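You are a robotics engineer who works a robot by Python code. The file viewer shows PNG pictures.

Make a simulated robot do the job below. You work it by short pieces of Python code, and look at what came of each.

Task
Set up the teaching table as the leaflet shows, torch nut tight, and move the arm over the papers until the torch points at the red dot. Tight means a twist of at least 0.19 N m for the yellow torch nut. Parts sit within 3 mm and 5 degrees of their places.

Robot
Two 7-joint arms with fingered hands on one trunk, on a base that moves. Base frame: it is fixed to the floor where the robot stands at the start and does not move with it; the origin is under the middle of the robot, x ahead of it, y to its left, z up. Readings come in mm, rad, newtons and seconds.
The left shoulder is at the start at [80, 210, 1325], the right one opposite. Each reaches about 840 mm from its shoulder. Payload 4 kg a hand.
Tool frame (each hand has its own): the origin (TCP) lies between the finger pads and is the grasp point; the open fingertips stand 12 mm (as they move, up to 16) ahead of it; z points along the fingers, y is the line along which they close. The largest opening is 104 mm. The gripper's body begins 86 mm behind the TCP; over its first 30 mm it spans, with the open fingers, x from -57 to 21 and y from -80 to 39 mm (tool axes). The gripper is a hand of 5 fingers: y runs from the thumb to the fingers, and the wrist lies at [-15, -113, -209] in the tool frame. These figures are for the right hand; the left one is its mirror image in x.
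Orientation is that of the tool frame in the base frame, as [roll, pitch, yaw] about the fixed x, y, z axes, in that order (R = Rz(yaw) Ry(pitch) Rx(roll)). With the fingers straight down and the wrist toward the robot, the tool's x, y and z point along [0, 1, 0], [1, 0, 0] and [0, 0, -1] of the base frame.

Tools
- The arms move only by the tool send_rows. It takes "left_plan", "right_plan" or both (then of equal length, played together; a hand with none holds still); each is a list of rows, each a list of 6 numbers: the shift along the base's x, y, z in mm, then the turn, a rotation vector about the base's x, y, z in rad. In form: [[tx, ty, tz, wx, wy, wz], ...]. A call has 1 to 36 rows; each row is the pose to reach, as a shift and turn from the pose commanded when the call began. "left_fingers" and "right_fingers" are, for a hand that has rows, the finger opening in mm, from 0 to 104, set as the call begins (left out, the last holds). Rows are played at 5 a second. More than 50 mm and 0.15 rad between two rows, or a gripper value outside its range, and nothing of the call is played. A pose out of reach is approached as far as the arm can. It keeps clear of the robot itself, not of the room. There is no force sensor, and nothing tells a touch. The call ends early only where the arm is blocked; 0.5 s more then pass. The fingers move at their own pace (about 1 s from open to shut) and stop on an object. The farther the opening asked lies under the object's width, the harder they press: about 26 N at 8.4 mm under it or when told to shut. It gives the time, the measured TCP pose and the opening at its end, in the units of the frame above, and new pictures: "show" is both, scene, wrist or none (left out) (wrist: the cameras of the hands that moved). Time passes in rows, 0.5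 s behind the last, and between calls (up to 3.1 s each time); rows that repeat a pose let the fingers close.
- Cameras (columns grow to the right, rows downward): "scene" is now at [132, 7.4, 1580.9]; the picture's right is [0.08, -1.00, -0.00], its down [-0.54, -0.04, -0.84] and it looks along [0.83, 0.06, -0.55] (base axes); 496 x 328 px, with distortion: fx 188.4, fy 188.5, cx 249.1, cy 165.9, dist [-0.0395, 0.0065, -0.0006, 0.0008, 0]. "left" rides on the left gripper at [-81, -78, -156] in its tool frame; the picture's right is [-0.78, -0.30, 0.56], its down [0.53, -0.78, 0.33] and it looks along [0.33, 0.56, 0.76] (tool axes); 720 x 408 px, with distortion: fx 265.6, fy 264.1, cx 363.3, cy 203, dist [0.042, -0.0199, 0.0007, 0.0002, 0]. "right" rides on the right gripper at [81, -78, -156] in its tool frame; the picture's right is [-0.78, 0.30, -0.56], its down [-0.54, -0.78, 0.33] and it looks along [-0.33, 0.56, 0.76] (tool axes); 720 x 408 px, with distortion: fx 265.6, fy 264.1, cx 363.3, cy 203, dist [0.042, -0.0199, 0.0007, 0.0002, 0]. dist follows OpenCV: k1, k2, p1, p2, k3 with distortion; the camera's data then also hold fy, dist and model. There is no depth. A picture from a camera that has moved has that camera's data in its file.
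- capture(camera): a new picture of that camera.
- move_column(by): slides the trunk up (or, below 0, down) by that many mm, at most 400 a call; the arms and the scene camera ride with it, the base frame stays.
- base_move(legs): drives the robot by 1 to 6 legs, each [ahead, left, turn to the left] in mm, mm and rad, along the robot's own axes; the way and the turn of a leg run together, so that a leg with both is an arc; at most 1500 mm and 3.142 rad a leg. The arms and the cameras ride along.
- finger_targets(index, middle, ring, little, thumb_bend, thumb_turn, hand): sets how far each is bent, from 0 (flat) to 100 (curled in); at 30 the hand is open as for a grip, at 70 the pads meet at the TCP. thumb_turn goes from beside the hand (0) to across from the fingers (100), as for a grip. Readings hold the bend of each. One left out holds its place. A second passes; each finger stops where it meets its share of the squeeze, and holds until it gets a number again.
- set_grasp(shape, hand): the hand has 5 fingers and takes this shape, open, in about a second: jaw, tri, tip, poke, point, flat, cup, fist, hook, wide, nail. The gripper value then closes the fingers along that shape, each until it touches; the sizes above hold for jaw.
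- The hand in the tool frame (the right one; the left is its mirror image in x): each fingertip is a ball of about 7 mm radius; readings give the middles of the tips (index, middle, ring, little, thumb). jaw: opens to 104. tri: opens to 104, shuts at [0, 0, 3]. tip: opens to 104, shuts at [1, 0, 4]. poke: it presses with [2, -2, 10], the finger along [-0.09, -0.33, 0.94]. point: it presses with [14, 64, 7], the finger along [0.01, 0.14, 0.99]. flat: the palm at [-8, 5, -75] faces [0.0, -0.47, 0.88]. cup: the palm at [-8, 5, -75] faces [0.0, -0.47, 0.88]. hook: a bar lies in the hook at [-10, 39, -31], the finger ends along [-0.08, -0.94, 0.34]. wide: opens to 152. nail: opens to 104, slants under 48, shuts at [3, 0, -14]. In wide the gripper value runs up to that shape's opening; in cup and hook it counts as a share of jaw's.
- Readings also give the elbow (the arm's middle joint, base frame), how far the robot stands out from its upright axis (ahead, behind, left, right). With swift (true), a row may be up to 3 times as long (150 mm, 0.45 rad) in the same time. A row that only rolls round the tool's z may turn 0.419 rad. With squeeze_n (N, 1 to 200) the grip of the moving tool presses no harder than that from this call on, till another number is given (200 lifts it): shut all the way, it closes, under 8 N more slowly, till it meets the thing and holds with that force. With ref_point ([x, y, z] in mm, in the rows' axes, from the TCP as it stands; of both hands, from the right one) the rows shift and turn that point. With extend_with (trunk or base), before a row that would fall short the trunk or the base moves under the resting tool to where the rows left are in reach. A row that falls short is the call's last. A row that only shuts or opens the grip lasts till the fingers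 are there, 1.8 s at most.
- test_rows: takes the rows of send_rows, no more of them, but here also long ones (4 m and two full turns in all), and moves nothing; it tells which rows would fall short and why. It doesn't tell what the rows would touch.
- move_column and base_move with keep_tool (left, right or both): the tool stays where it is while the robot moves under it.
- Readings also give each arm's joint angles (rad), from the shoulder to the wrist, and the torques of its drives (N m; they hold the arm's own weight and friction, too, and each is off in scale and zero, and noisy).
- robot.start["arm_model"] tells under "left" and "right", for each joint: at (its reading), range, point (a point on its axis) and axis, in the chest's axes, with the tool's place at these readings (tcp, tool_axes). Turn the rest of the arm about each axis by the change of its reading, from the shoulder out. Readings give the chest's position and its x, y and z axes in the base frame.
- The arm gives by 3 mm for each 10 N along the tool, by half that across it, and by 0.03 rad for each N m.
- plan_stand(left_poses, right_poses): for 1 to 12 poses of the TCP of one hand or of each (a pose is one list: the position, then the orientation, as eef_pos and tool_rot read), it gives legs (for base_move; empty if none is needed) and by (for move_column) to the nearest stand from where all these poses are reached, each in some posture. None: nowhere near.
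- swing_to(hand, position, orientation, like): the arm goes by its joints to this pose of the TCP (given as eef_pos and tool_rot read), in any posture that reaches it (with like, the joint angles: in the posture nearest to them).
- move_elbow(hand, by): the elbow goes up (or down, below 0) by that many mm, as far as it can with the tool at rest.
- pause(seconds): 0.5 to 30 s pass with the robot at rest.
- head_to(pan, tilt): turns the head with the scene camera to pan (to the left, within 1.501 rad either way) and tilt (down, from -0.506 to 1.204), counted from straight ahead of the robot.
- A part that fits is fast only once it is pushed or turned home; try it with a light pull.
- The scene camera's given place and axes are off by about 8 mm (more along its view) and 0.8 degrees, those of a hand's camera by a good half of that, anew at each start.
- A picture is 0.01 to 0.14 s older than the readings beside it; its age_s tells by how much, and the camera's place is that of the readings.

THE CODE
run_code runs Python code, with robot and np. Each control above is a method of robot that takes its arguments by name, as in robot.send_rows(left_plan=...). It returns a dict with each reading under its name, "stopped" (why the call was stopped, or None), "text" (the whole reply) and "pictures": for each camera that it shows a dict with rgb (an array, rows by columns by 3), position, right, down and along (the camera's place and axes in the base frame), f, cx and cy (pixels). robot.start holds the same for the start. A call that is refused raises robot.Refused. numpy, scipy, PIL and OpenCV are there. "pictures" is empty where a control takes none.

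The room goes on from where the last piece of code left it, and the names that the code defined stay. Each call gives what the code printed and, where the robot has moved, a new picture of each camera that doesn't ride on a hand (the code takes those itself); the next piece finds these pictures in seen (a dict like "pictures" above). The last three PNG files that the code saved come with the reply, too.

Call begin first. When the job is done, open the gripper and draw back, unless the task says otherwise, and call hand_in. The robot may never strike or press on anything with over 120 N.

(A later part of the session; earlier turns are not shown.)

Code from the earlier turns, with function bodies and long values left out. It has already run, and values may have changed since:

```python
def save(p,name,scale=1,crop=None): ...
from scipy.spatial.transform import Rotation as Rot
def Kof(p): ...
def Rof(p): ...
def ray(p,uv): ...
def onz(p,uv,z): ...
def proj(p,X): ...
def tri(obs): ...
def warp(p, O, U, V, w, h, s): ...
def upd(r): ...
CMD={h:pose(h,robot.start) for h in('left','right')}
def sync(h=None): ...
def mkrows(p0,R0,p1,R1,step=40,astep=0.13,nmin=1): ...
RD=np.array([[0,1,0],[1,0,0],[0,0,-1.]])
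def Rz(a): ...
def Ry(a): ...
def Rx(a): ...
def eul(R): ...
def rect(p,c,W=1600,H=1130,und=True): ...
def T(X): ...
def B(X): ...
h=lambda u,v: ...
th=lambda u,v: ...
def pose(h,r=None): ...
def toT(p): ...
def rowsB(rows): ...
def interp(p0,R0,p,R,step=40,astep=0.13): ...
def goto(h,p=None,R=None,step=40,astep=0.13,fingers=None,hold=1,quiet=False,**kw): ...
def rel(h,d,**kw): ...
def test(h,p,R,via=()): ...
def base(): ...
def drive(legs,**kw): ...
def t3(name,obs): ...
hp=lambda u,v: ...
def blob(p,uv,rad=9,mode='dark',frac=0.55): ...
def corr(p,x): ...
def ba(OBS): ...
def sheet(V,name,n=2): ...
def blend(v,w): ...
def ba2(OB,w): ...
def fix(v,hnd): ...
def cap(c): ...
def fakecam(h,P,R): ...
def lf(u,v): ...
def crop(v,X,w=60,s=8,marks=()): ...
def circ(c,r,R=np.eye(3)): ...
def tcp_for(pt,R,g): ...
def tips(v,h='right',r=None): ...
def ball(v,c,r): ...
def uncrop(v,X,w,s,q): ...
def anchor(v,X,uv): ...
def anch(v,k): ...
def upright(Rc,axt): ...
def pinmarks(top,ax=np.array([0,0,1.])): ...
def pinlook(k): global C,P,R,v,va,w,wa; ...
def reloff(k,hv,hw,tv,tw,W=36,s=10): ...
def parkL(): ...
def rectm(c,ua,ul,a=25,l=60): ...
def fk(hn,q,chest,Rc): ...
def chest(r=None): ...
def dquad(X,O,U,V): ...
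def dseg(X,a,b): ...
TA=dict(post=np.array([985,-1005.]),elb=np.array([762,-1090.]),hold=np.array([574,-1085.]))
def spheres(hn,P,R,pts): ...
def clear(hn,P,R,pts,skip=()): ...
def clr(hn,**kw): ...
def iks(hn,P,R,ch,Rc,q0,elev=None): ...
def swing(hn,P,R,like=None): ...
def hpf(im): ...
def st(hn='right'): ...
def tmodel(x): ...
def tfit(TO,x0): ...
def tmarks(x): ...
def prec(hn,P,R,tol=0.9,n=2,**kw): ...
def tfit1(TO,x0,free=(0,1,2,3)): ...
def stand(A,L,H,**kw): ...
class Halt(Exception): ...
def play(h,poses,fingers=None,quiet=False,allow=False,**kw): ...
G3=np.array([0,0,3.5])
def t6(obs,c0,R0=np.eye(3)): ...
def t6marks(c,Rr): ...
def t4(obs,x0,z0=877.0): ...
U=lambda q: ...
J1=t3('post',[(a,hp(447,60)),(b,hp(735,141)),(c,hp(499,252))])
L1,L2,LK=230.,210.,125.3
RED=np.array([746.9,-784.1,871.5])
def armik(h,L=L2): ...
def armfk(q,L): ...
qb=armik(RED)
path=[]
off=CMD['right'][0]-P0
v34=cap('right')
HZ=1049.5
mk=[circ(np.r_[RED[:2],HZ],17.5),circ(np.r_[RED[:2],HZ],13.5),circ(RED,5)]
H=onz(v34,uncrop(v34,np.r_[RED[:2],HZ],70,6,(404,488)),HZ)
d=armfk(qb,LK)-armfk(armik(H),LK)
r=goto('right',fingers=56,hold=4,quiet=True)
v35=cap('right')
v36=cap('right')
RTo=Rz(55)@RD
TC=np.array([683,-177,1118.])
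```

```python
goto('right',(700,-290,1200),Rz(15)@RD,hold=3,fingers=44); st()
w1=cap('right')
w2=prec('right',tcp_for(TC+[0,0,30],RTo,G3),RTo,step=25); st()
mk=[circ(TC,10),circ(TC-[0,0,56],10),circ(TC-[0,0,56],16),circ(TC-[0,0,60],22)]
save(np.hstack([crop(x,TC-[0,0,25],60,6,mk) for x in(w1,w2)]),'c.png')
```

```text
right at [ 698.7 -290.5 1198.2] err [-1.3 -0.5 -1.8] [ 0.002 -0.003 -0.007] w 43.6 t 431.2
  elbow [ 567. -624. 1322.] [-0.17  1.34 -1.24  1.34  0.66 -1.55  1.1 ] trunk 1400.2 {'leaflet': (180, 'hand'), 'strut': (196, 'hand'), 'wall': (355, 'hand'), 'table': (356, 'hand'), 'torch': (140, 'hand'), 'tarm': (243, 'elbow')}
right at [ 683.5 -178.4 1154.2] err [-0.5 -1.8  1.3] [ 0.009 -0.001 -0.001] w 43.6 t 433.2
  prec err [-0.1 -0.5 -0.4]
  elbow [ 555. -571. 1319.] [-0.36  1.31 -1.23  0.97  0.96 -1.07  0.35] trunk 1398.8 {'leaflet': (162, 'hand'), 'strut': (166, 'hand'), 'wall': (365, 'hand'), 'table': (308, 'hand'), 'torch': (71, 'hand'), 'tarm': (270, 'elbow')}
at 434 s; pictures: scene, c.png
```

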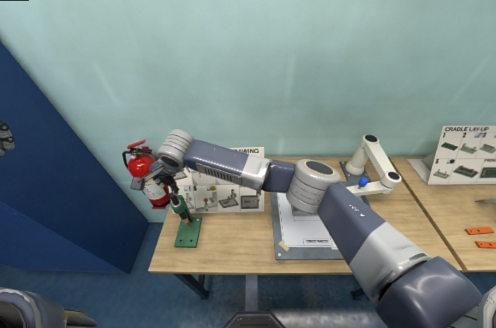

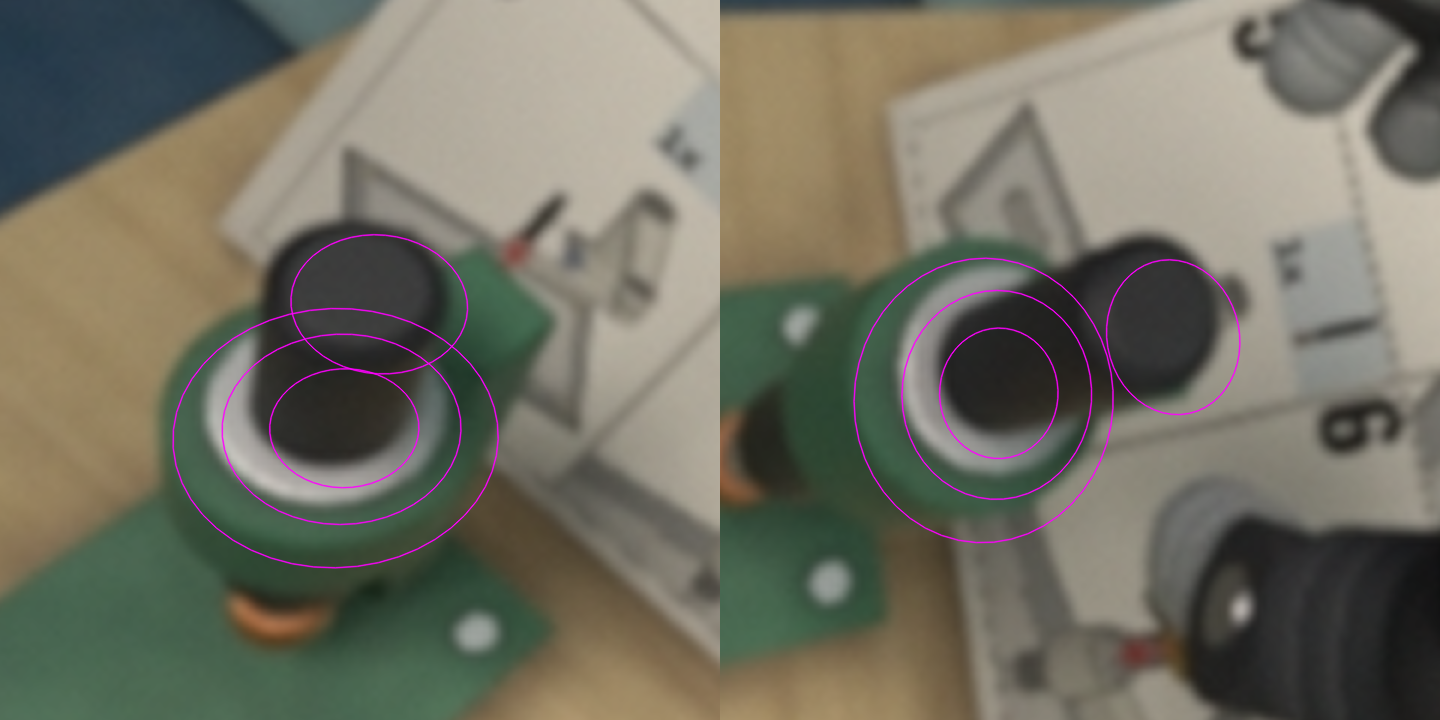

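```python
C=TC-[0,0,25]
TT=t3('top',[(w1,uncrop(w1,C,60,6,(353,287))),(w2,uncrop(w2,C,60,6,(432,312)))])
TCo=t3('collar',[(w1,uncrop(w1,C,60,6,(327,408))),(w2,uncrop(w2,C,60,6,(272,365)))])
GS=np.array([0,1.0,3.3])
gp=np.r_[(TT[:2]*.65+TCo[:2]*.35),1094]
prec('right',tcp_for(gp+[0,0,45],RTo,GS),RTo,step=10,n=1)
w3=prec('right',tcp_for(gp,RTo,GS),RTo,step=10); tp=tips(w3)
r=goto('right',fingers=0,hold=6,squeeze_n=15); print(r['right_fingertips'])
w4=cap('right'); Pg,Rg=w4['tool']
mk=[circ(TT,10),circ(TCo,10),circ(TCo,16)]
save(np.hstack([crop(x,gp,70,5,mk) for x in(w3,w4)]),'c.png')
```

```text
top [ 683.2 -172.7 1113.7] [0.55, 0.55]
collar [ 684.2 -172.3 1058.1] [0.15, 0.15]
right at [ 682.2 -173.4 1142. ] err [-1.  -1.4 -0.3] [ 0.004  0.002 -0.001] w 43.6 t 434.6
  prec err [-0.9 -0.8 -0.2]
right at [ 684.6 -174.2 1098.7] err [ 0.8 -1.9  1.1] [0.005 0.    0.001] w 43.6 t 436.1
  prec err [-0.4  0.4  0.1]
right at [ 683.9 -171.5 1098. ] err [ 1.9 -0.5  1. ] [ 0.007  0.001 -0.001] w 13.4 t 439.7
[[8.0, 12.0, 4.1], [-8.2, 13.6, 4.2], [-23.8, -4.8, -64.5], [-36.1, -6.0, -70.6], [1.2, -16.3, 3.0]]
at 440 s; pictures: scene, c.png
```

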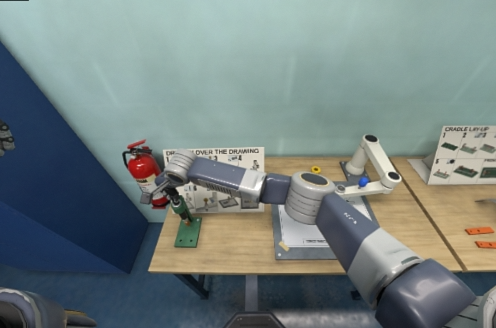

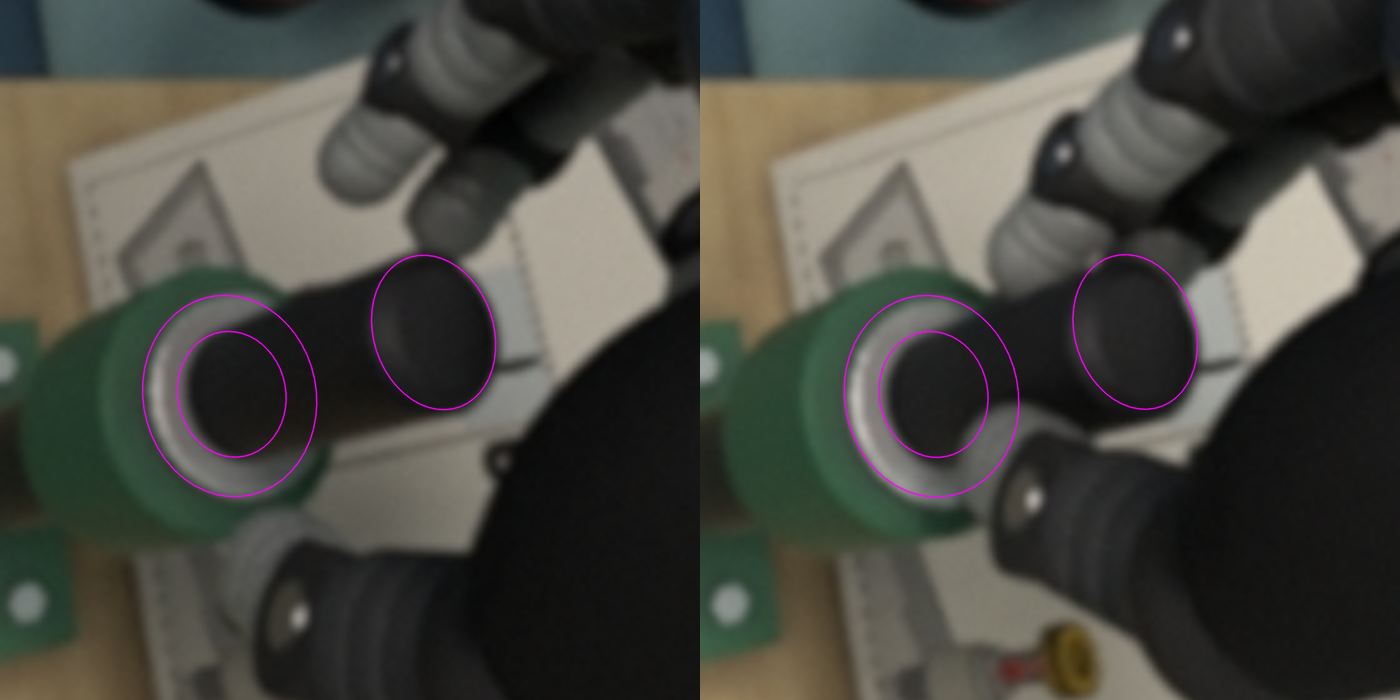

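```python
top_tool=Rg.T@(TT-Pg)
r=rel('right',(0,0,40),step=4,hold=2,fingers=0,squeeze_n=18); print(r['right_fingertips'])
w5=cap('right')
save(np.hstack([crop(x,x['tool'][0],80,4) for x in(w4,w5)]),'c.png')
```

```text
right at [ 684.2 -173.3 1136.8] err [ 2.2 -2.3 -0.2] [ 0.006  0.002 -0.001] w 13.3 t 442.3
[[9.1, 12.4, 3.1], [-8.6, 13.3, 4.0], [-24.6, -3.3, -66.2], [-36.1, -6.0, -70.6], [1.2, -16.3, 3.0]]
at 442 s; pictures: scene, c.png
```

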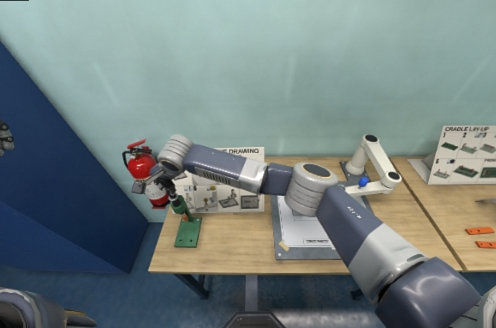

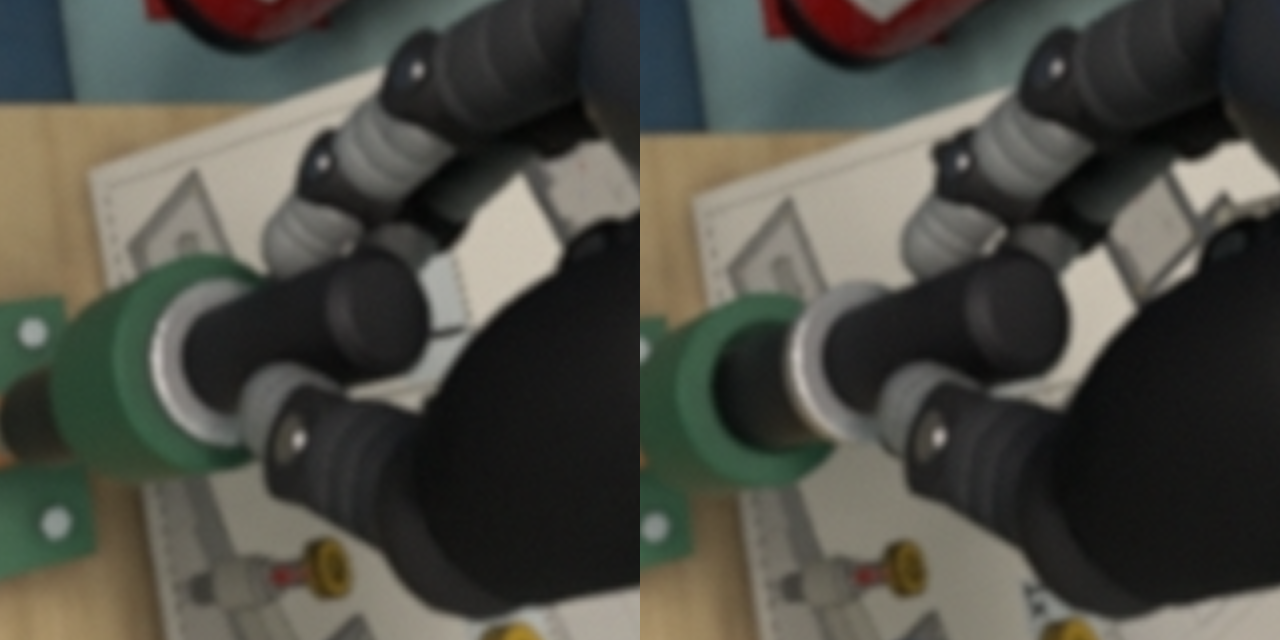

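```python
r=rel('right',(-0.7,0.7,75),step=7,hold=1); print(r['right_fingertips'])
w6=cap('right')
r=rel('right',(0,0,85),step=7,hold=2); print(r['right_fingertips']); st()
w7=cap('right')
save(np.hstack([crop(x,x['tool'][0]-[0,0,60],90,4) for x in(w6,w7)]),'c.png')
s=cap('scene'); save(s,'s.png',8,(120,100,260,260))
```

```text
right at [ 681.7 -172.3 1212.3] err [ 0.3 -2.   0.3] [ 0.007  0.001 -0.001] w 14.4 t 444.8
[[9.0, 13.4, 4.3], [-9.9, 14.4, 4.4], [-24.6, -3.3, -66.2], [-36.1, -6.0, -70.6], [0.7, -15.2, 2.1]]
right at [ 681.7 -171.8 1297. ] err [ 0.3 -1.5 -0. ] [ 0.006  0.002 -0.001] w 12.4 t 447.9
[[9.3, 12.0, 3.9], [-9.9, 14.4, 4.4], [-24.6, -3.3, -66.2], [-36.1, -6.0, -70.6], [0.4, -15.3, 3.1]]
  elbow [ 563. -551. 1393.] [-0.43  1.58 -1.09  0.89  1.08 -1.32  0.3 ] trunk 1396.8 {'leaflet': (259, 'hand'), 'strut': (285, 'hand'), 'wall': (367, 'hand'), 'table': (449, 'elbow'), 'torch': (207, 'hand'), 'tarm': (334, 'elbow')}
at 448 s; pictures: scene, c.png, s.png
```

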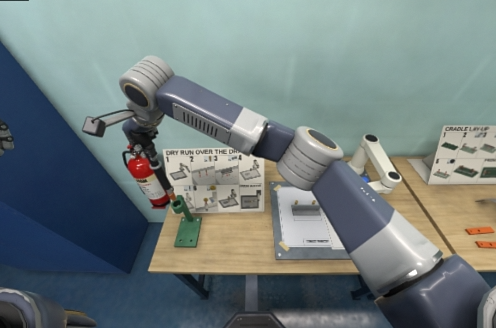

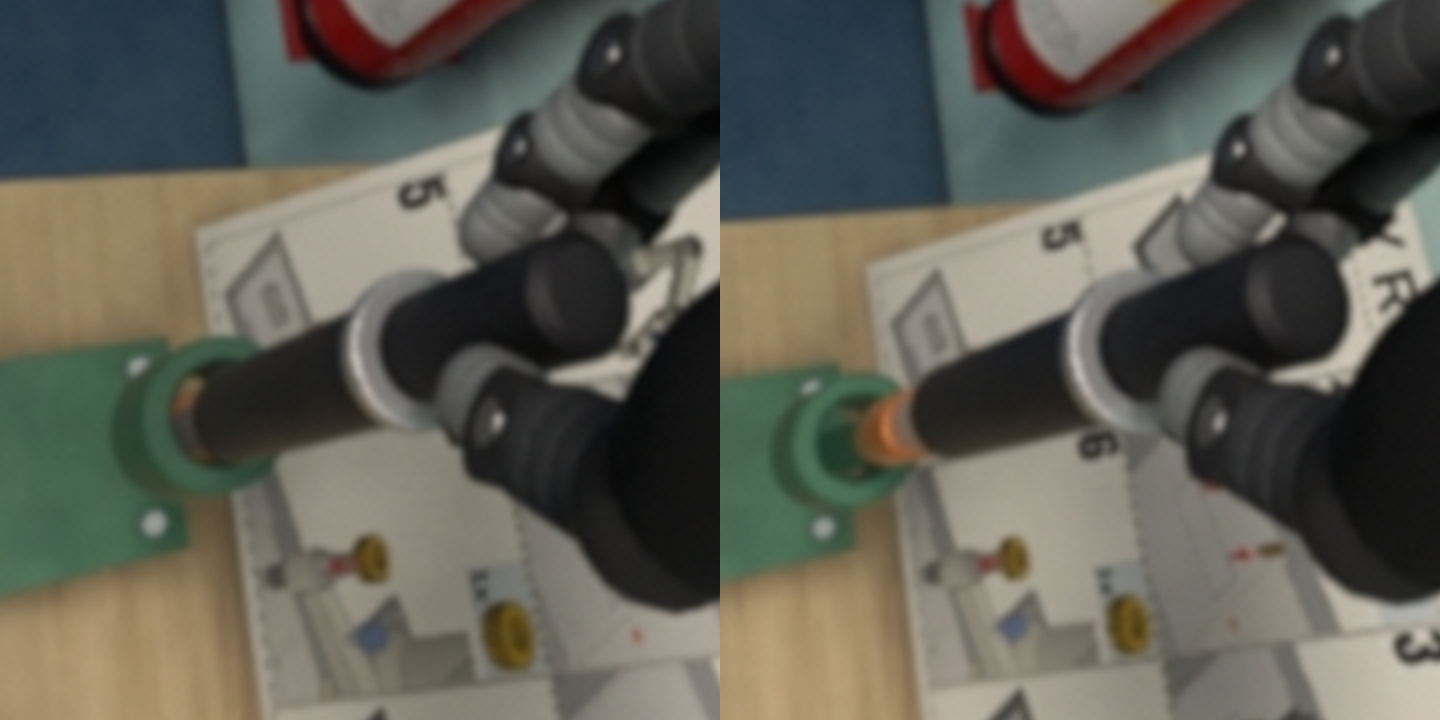

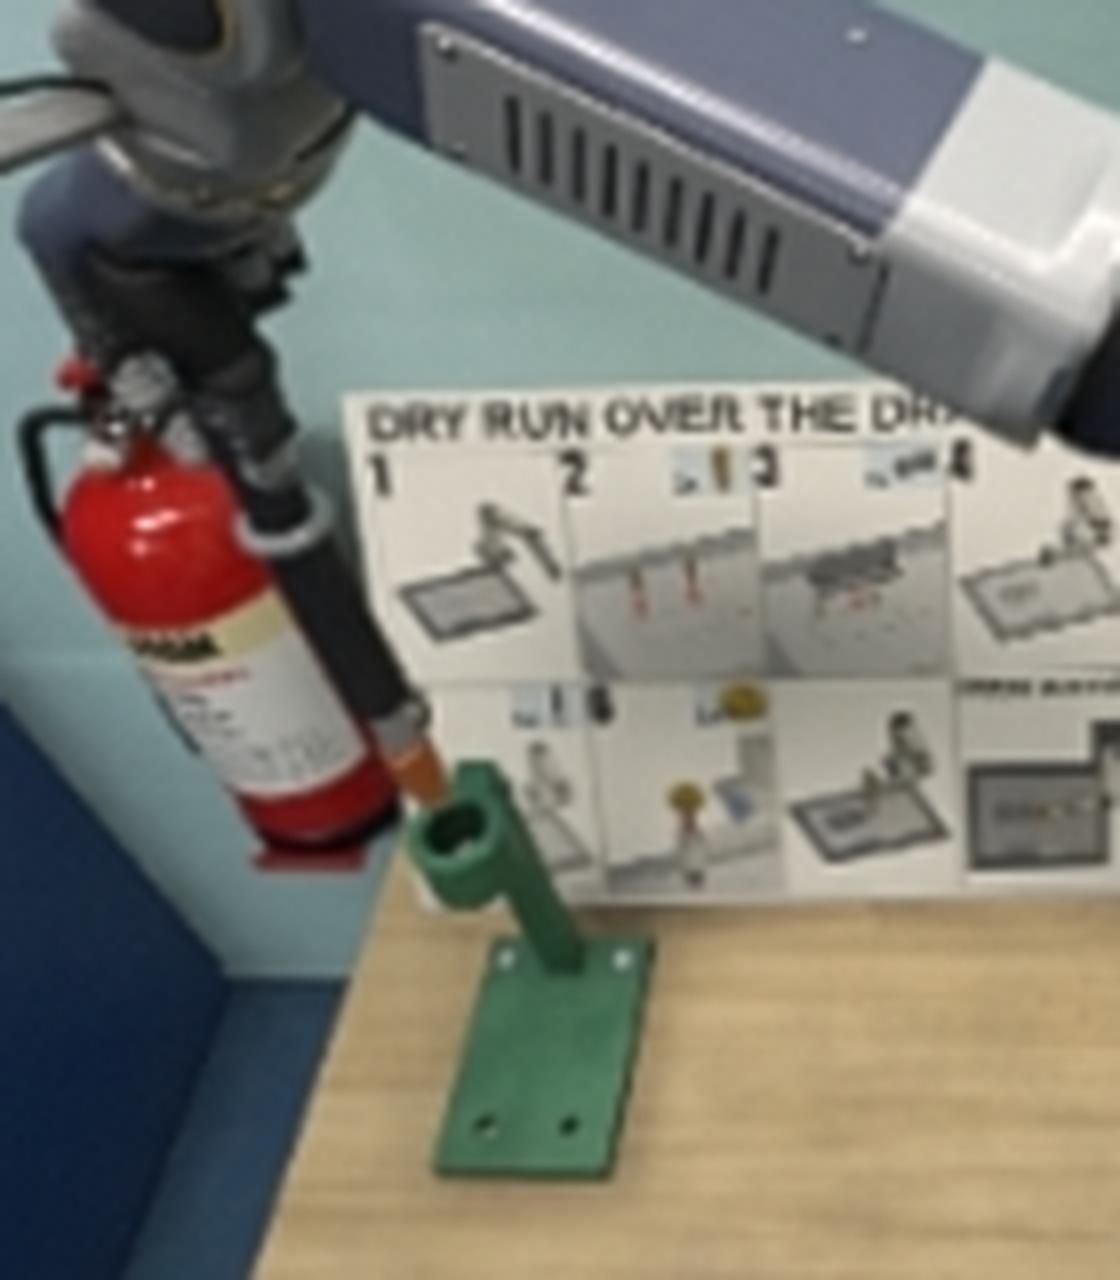

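```python
rel('right',(0,0,15),step=8,hold=0,quiet=True)
RH=Rz(25)@RD; HT=np.r_[RED[:2]+[-0.3,-0.3],HZ]
tipt=top_tool+[0,0,233]
print(test('right',tcp_for(HT+[0,0,25],RH,tipt),RH))
goto('right',(720,-560,1312),Rz(35)@RD,step=22,hold=0,quiet=True)
r=goto('right',tcp_for(HT+[0,0,28],RH,tipt),RH,step=18,hold=3); st(); print(r['right_fingertips'])
RLV2=Rz(-45)@Rx(25)@Ry(-10)@RD; PL2=np.array([730,-590,1060])
c=fakecam('left',PL2,RLV2); print(c['position'],proj(c,[HT,HT+[0,0,100],HT+[0,0,-170],HT+[0,0,220]]).round().tolist(),test('left',PL2,RLV2,via=[((620,-330,1290),Rz(-30)@RD)]))
```

```text
every row is in reach
right 
right at [ 746.5 -787.7 1297.2] err [ 0.2 -2.9  3. ] [-0.002  0.001  0.003] w 12.5 t 457.0
  elbow [ 426. -909. 1310.] [ 1.    1.33 -0.81  1.42  1.28 -1.62 -0.21] trunk 1396.3 {'leaflet': (341, 'hand'), 'strut': (425, 'hand'), 'wall': (303, 'hand'), 'table': (418, 'fore'), 'torch': (595, 'hand'), 'tarm': (225, 'hand')}
[[9.3, 12.0, 3.9], [-9.3, 14.0, 4.3], [-24.6, -3.3, -66.2], [-36.1, -6.0, -70.6], [0.7, -15.0, 3.0]]
[ 565.514 -615.821 1148.88 ] [[407.0, 18.0], [281.0, -62.0], [531.0, 96.0], [84.0, -138.0]] every row is in reach
left
at 457 s; pictures: scene
```

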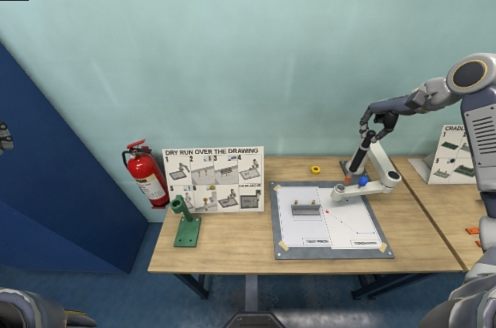

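```python
best=[]
for yaw in range(-80,-30,10):
  for lean in(15,25):
    for pit in(-10,-20):
      for A in(720,760):
        for z in(1100,1140):
          Rq=Rz(yaw)@Rx(lean)@Ry(pit)@RD; Pq=np.array([A,-630,z]); c=fakecam('left',Pq,Rq); uv=proj(c,[HT,HT+[0,0,90],RED])
          best.append((np.linalg.norm(uv[0]-[470,130])+max(0,30-uv[1][1])*2,yaw,lean,pit,A,z,uv.round().tolist(),c['position'].round()))
best.sort(key=lambda x:x[0]); [print(b_) for b_ in best[:4]]
_,yaw,lean,pit,A,z,_,_=best[0]; RLV2=Rz(yaw)@Rx(lean)@Ry(pit)@RD; PL2=np.array([A,-630,z])
t=test('left',PL2,RLV2,via=[((620,-330,1290),Rz(-30)@RD)]); print(t)
if 'short' not in t:
    goto('left',(620,-330,1290),Rz(-30)@RD,quiet=True); goto('left',PL2,RLV2,hold=3); st('left')
    w=cap('left'); v=cap('right'); P,R=v['tool']
    def torchmarks(P,R): return [circ(P+R@(top_tool+[0,0,d]),r_) for d,r_ in[(56,16),(168,13),(195,10),(225,6),(233,1)]]
    mk=torchmarks(P,R)+[circ(HT,17.5),circ(HT,13.5)]
    save(np.hstack([crop(v,HT+[0,0,50],60,6,mk),crop(w,HT+[0,0,40],72,5,mk)]),'c.png'); save(w,'l.png',2)
```

```text
(np.float64(4.120569696385015), -60, 25, -20, 760, 1140, [[471.0, 126.0], [393.0, 86.0], [583.0, 183.0]], array([ 590., -589., 1212.]))
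(np.float64(9.106750011288309), -50, 25, -20, 720, 1140, [[461.0, 131.0], [386.0, 94.0], [571.0, 186.0]], array([ 546., -619., 1212.]))
(np.float64(9.855931576366917), -40, 15, -10, 720, 1140, [[470.0, 120.0], [407.0, 67.0], [545.0, 183.0]], array([ 570., -657., 1251.]))
(np.float64(13.438369768098278), -60, 15, -10, 760, 1140, [[457.0, 126.0], [395.0, 77.0], [533.0, 185.0]], array([ 610., -604., 1251.]))
every row is in reach
left 
left at [ 759.4 -629.5 1138.8] err [-0.6  0.5 -1.2] [0.001 0.    0.002] w 4.6 t 463.9
  elbow [ 571. -209. 1340.] [ 0.03  1.37 -1.72  1.35  0.47 -0.62  0.62] trunk 1399.0 {'leaflet': (206, 'hand'), 'strut': (247, 'hand'), 'wall': (328, 'hand'), 'table': (288, 'hand'), 'torch': (175, 'elbow'), 'tarm': (106, 'hand')}
at 464 s; pictures: scene, c.png, l.png
```

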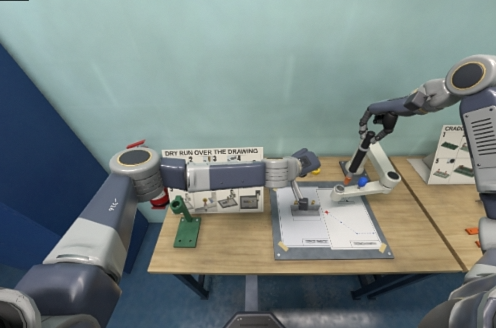

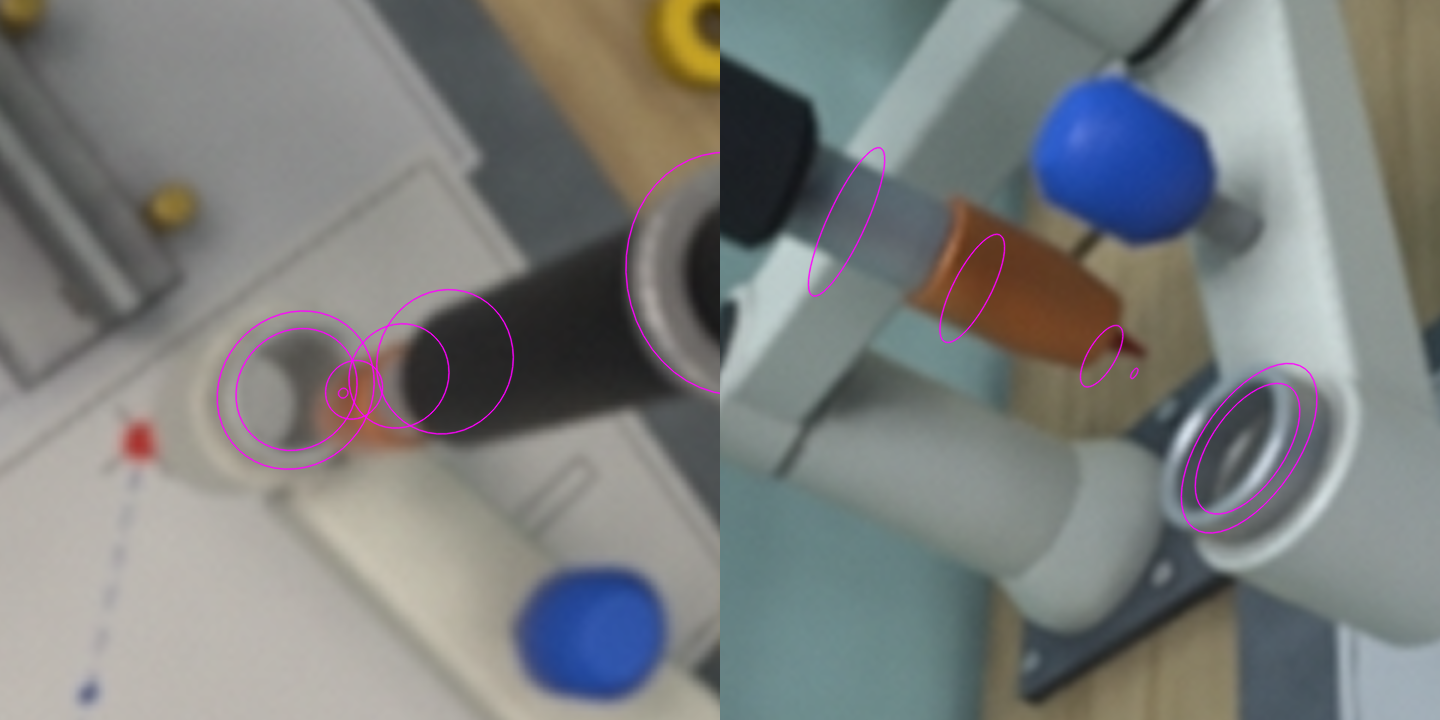

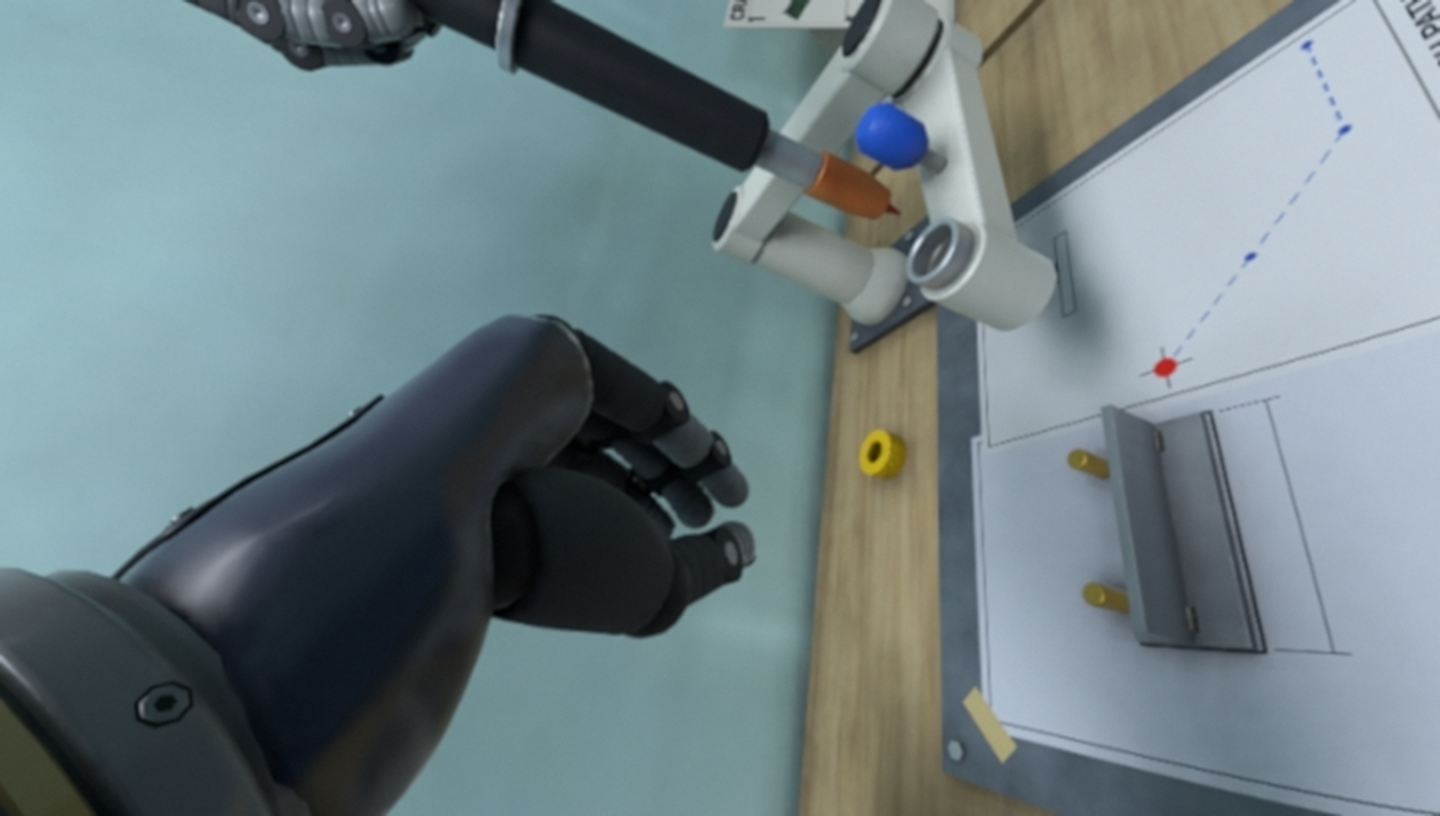

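```python
Uv=lambda q:uncrop(v,HT+[0,0,50],60,6,q); Uw=lambda q:uncrop(w,HT+[0,0,40],72,5,q)
HT2=t3('holder',[(v,Uv((297,392))),(w,Uw((510,445)))])
NZ=t3('nozzle top',[(v,Uv((392,398))),(w,Uw((222,256)))])
print('model top',P+R@top_tool)
ptop=P+R@top_tool
ax=(ptop-NZ)/np.linalg.norm(ptop-NZ); print(ax)
o,d=ray(w,Uw((425,354))); A_=np.array([d,ax]).T; s_=np.linalg.lstsq(A_,NZ-o,rcond=None)[0]; TIP=o+d*s_[0]; print('tip',TIP,NZ-ax*s_[1],np.linalg.norm(ptop-TIP))
axt=R.T@ax; tip_t=R.T@((TIP+NZ-ax*s_[1])/2-P)
RH2=upright(CMD['right'][1],axt); print(np.degrees(Rot.from_matrix(RH2@RH.T).as_rotvec()))
off=CMD['right'][0]-P
goto('right',tcp_for(HT2+[0,0,-6],RH2,tip_t)+off*.8,RH2,step=6,hold=4)
w=cap('left'); v=cap('right'); P,R=v['tool']
def torchmarks(P,R): return [circ(P+R@(tip_t+axt*d),r_) for d,r_ in[(175,16),(68,13),(40,10),(7,5),(0,1)]]
mk=torchmarks(P,R)+[circ(HT2,16.5),np.array([HT2,HT2+[0,0,100]])]
save(np.hstack([crop(v,HT2+[0,0,50],60,6,mk),crop(w,HT2+[0,0,20],72,5,mk)]),'c.png')
```

```text
holder [ 746.  -784.2 1053. ] [0.95, 0.95]
nozzle top [ 741.3 -789.2 1124.5] [1.62, 1.62]
model top [ 746.567 -788.681 1311.068]
[0.028 0.003 1.   ]
tip [ 741.137 -788.437 1079.707] [ 740.052 -789.284 1079.739] 231.42486447443562
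[ 0.166 -1.484 -0.   ]
right at [ 746.  -783.  1260.8] err [ 0.4 -1.4 -0.9] [ 0.003 -0.002  0.002] w 12.4 t 466.8
at 467 s; pictures: scene, c.png
```

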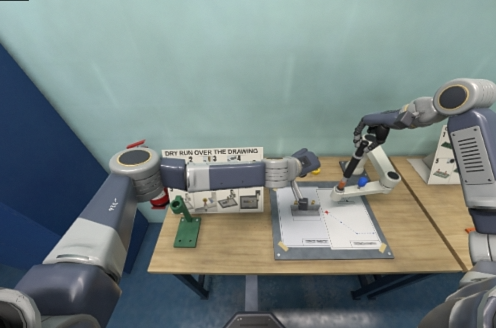

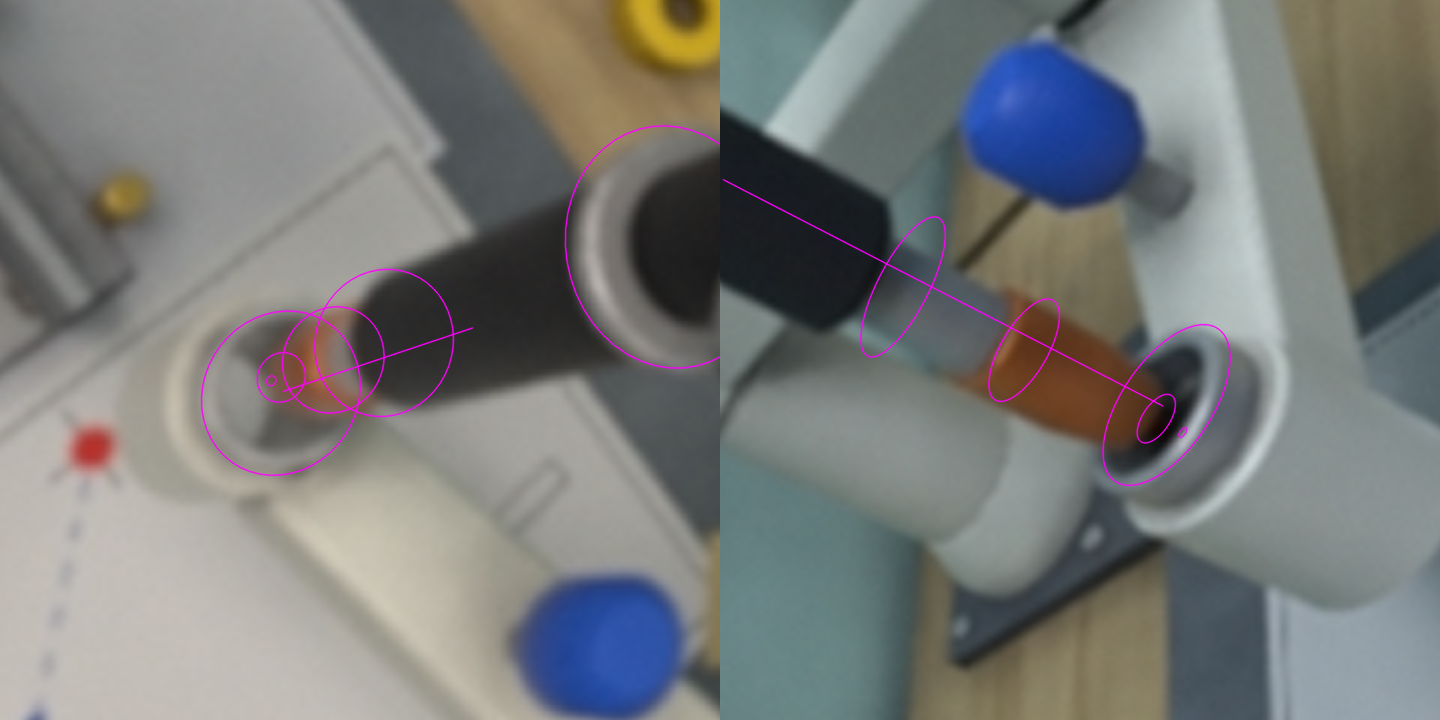

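```python
rel('right',(-1.0,-1.5,0),hold=1,quiet=True)
r=rel('right',(0,0,-62),step=5,hold=3); print(r['right_fingertips'])
w=cap('left'); v=cap('right'); P,R=v['tool']
mk=[circ(HT2,16.5),np.array([HT2,HT2+[0,0,100]])]
save(np.hstack([crop(v,HT2+[0,0,50],60,6,mk),crop(w,HT2+[0,0,0],72,5,mk)]),'c.png')
```

```text
right at [ 744.1 -784.5 1200.8] err [-0.5 -1.4  1.1] [ 0.003 -0.002  0.002] w 12.4 t 470.7
[[9.3, 12.0, 3.9], [-8.9, 13.4, 3.8], [-24.6, -3.3, -66.2], [-36.1, -6.0, -70.6], [1.0, -14.9, 3.2]]
at 471 s; pictures: scene, c.png
```

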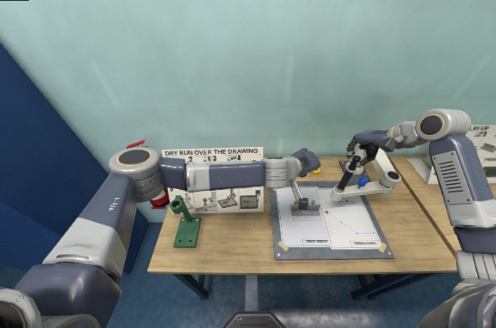

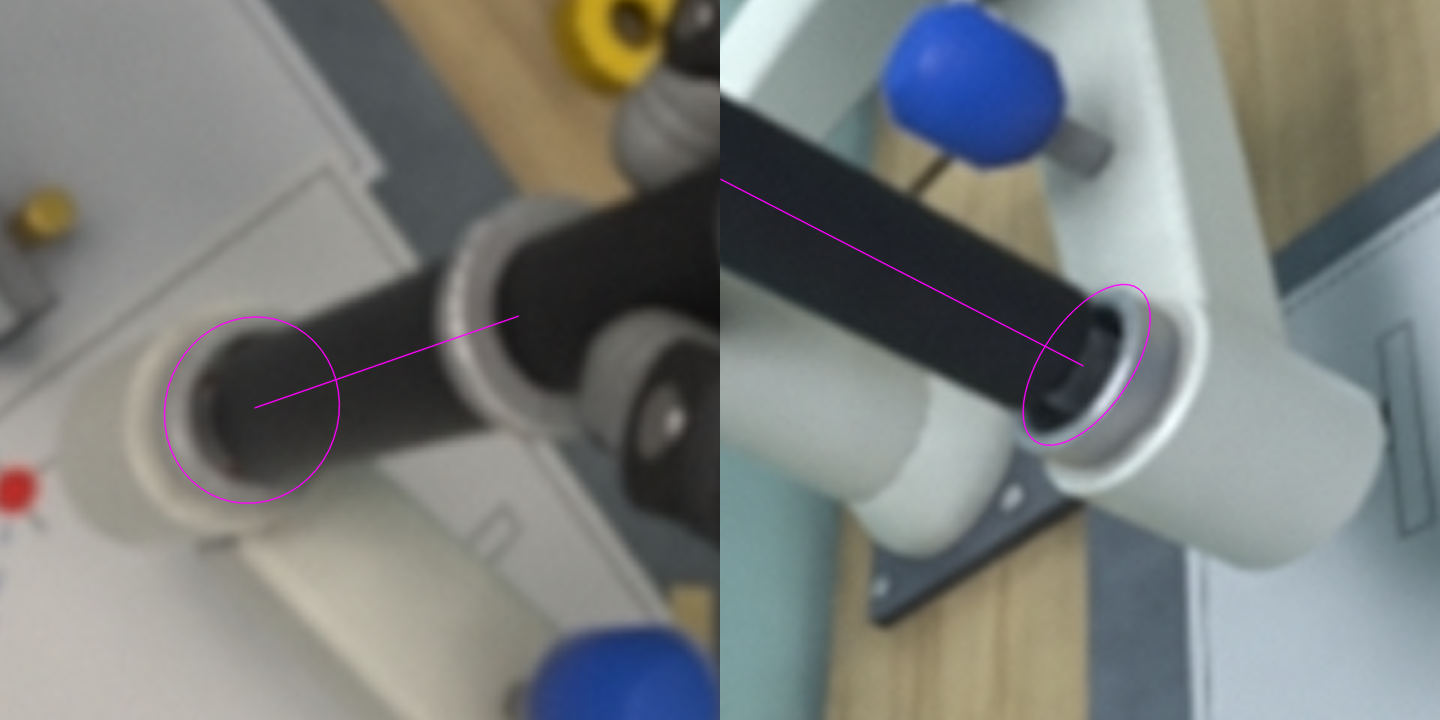

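```python
r=rel('right',(0,0,-20),step=3,hold=2); print(r['right_fingertips'])
if abs(pose('right')[0][2]-CMD['right'][0][2])<3:
    r=rel('right',(0,0,-76),step=5,hold=2); print(r['right_fingertips'])
w=cap('left'); v=cap('right'); P,R=v['tool']
save(np.hstack([crop(v,HT2+[0,0,20],72,5),crop(w,HT2+[0,0,0],72,5,mk)]),'c.png')
```

```text
right at [ 743.7 -784.9 1180.5] err [-1.  -1.8  0.8] [ 0.003 -0.002  0.002] w 12.4 t 472.6
[[9.3, 12.0, 3.9], [-8.9, 13.4, 3.8], [-24.6, -3.3, -66.2], [-36.1, -6.0, -70.6], [1.0, -14.9, 3.2]]
right at [ 744.3 -784.2 1103.8] err [-0.3 -1.1  0.1] [ 0.003 -0.002  0.002] w 12.4 t 476.3
[[9.3, 12.0, 3.9], [-8.9, 13.4, 3.8], [-24.6, -3.3, -66.2], [-36.1, -6.0, -70.6], [1.0, -14.9, 3.2]]
at 476 s; pictures: scene, c.png
```

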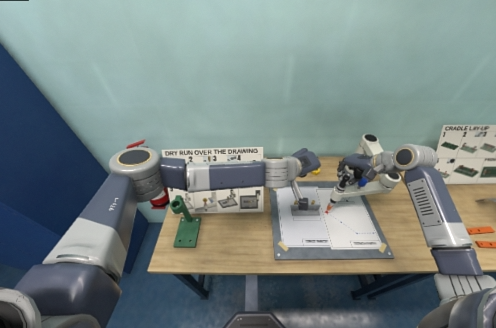

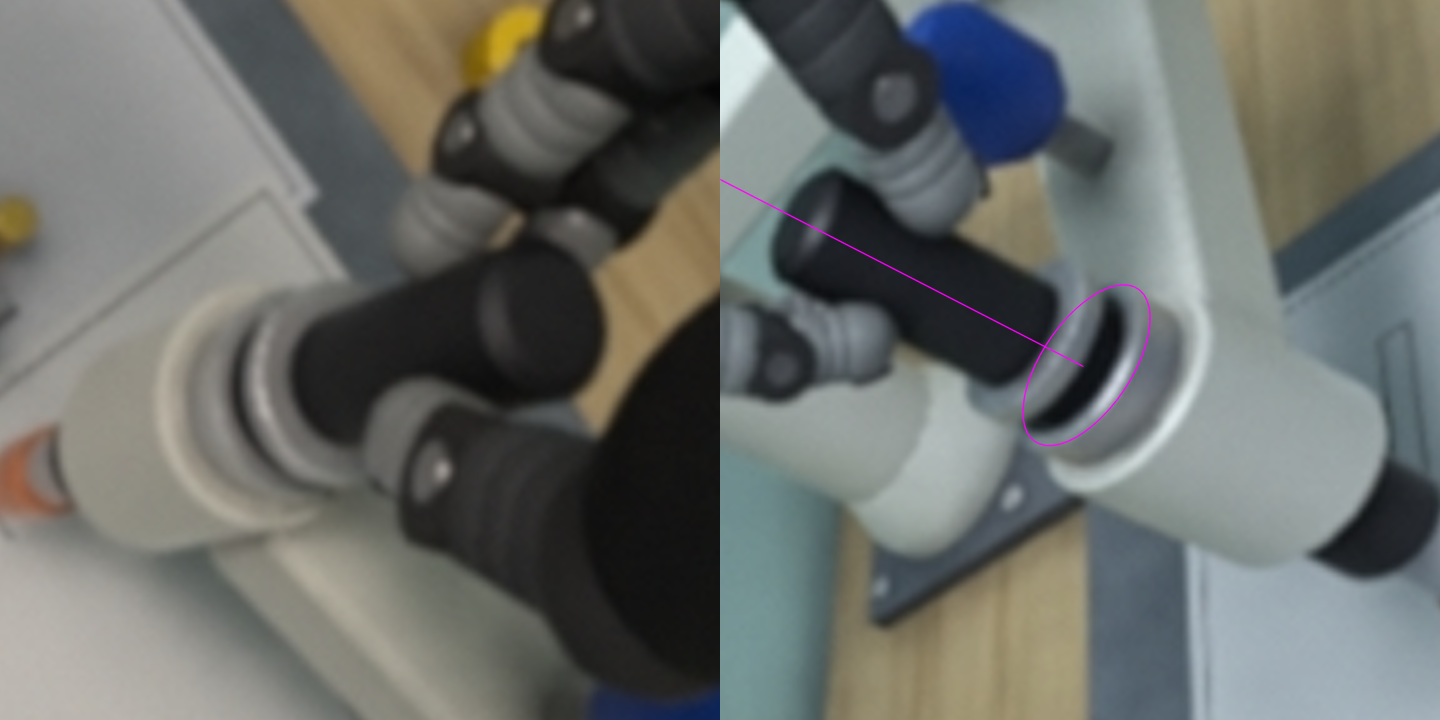

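```python
r=rel('right',(0,0,-10.5),step=2,hold=3); print(r['right_fingertips'])
w8=cap('left')
r=goto('right',fingers=46,hold=4)
rel('right',(0,0,70),step=10,hold=2)
w=cap('left'); v=cap('right')
save(np.hstack([crop(w8,HT2,60,6),crop(w,HT2,60,6)]),'c.png'); save(w,'l.png',2)
```

```text
right at [ 744.9 -784.2 1095.1] err [ 0.3 -1.1  1.9] [ 0.003 -0.004  0.003] w 12.5 t 478.2
[[9.3, 12.0, 3.9], [-8.9, 13.4, 3.8], [-24.6, -3.3, -66.2], [-36.1, -6.0, -70.6], [0.1, -15.2, 3.4]]
right at [ 744.2 -784.  1092.9] err [-0.5 -0.9 -0.3] [ 0.004 -0.     0.003] w 45.5 t 480.4
right at [ 745.  -785.7 1164.1] err [ 0.4 -2.6  0.9] [ 0.004 -0.     0.003] w 45.5 t 482.4
at 482 s; pictures: scene, c.png, l.png
```

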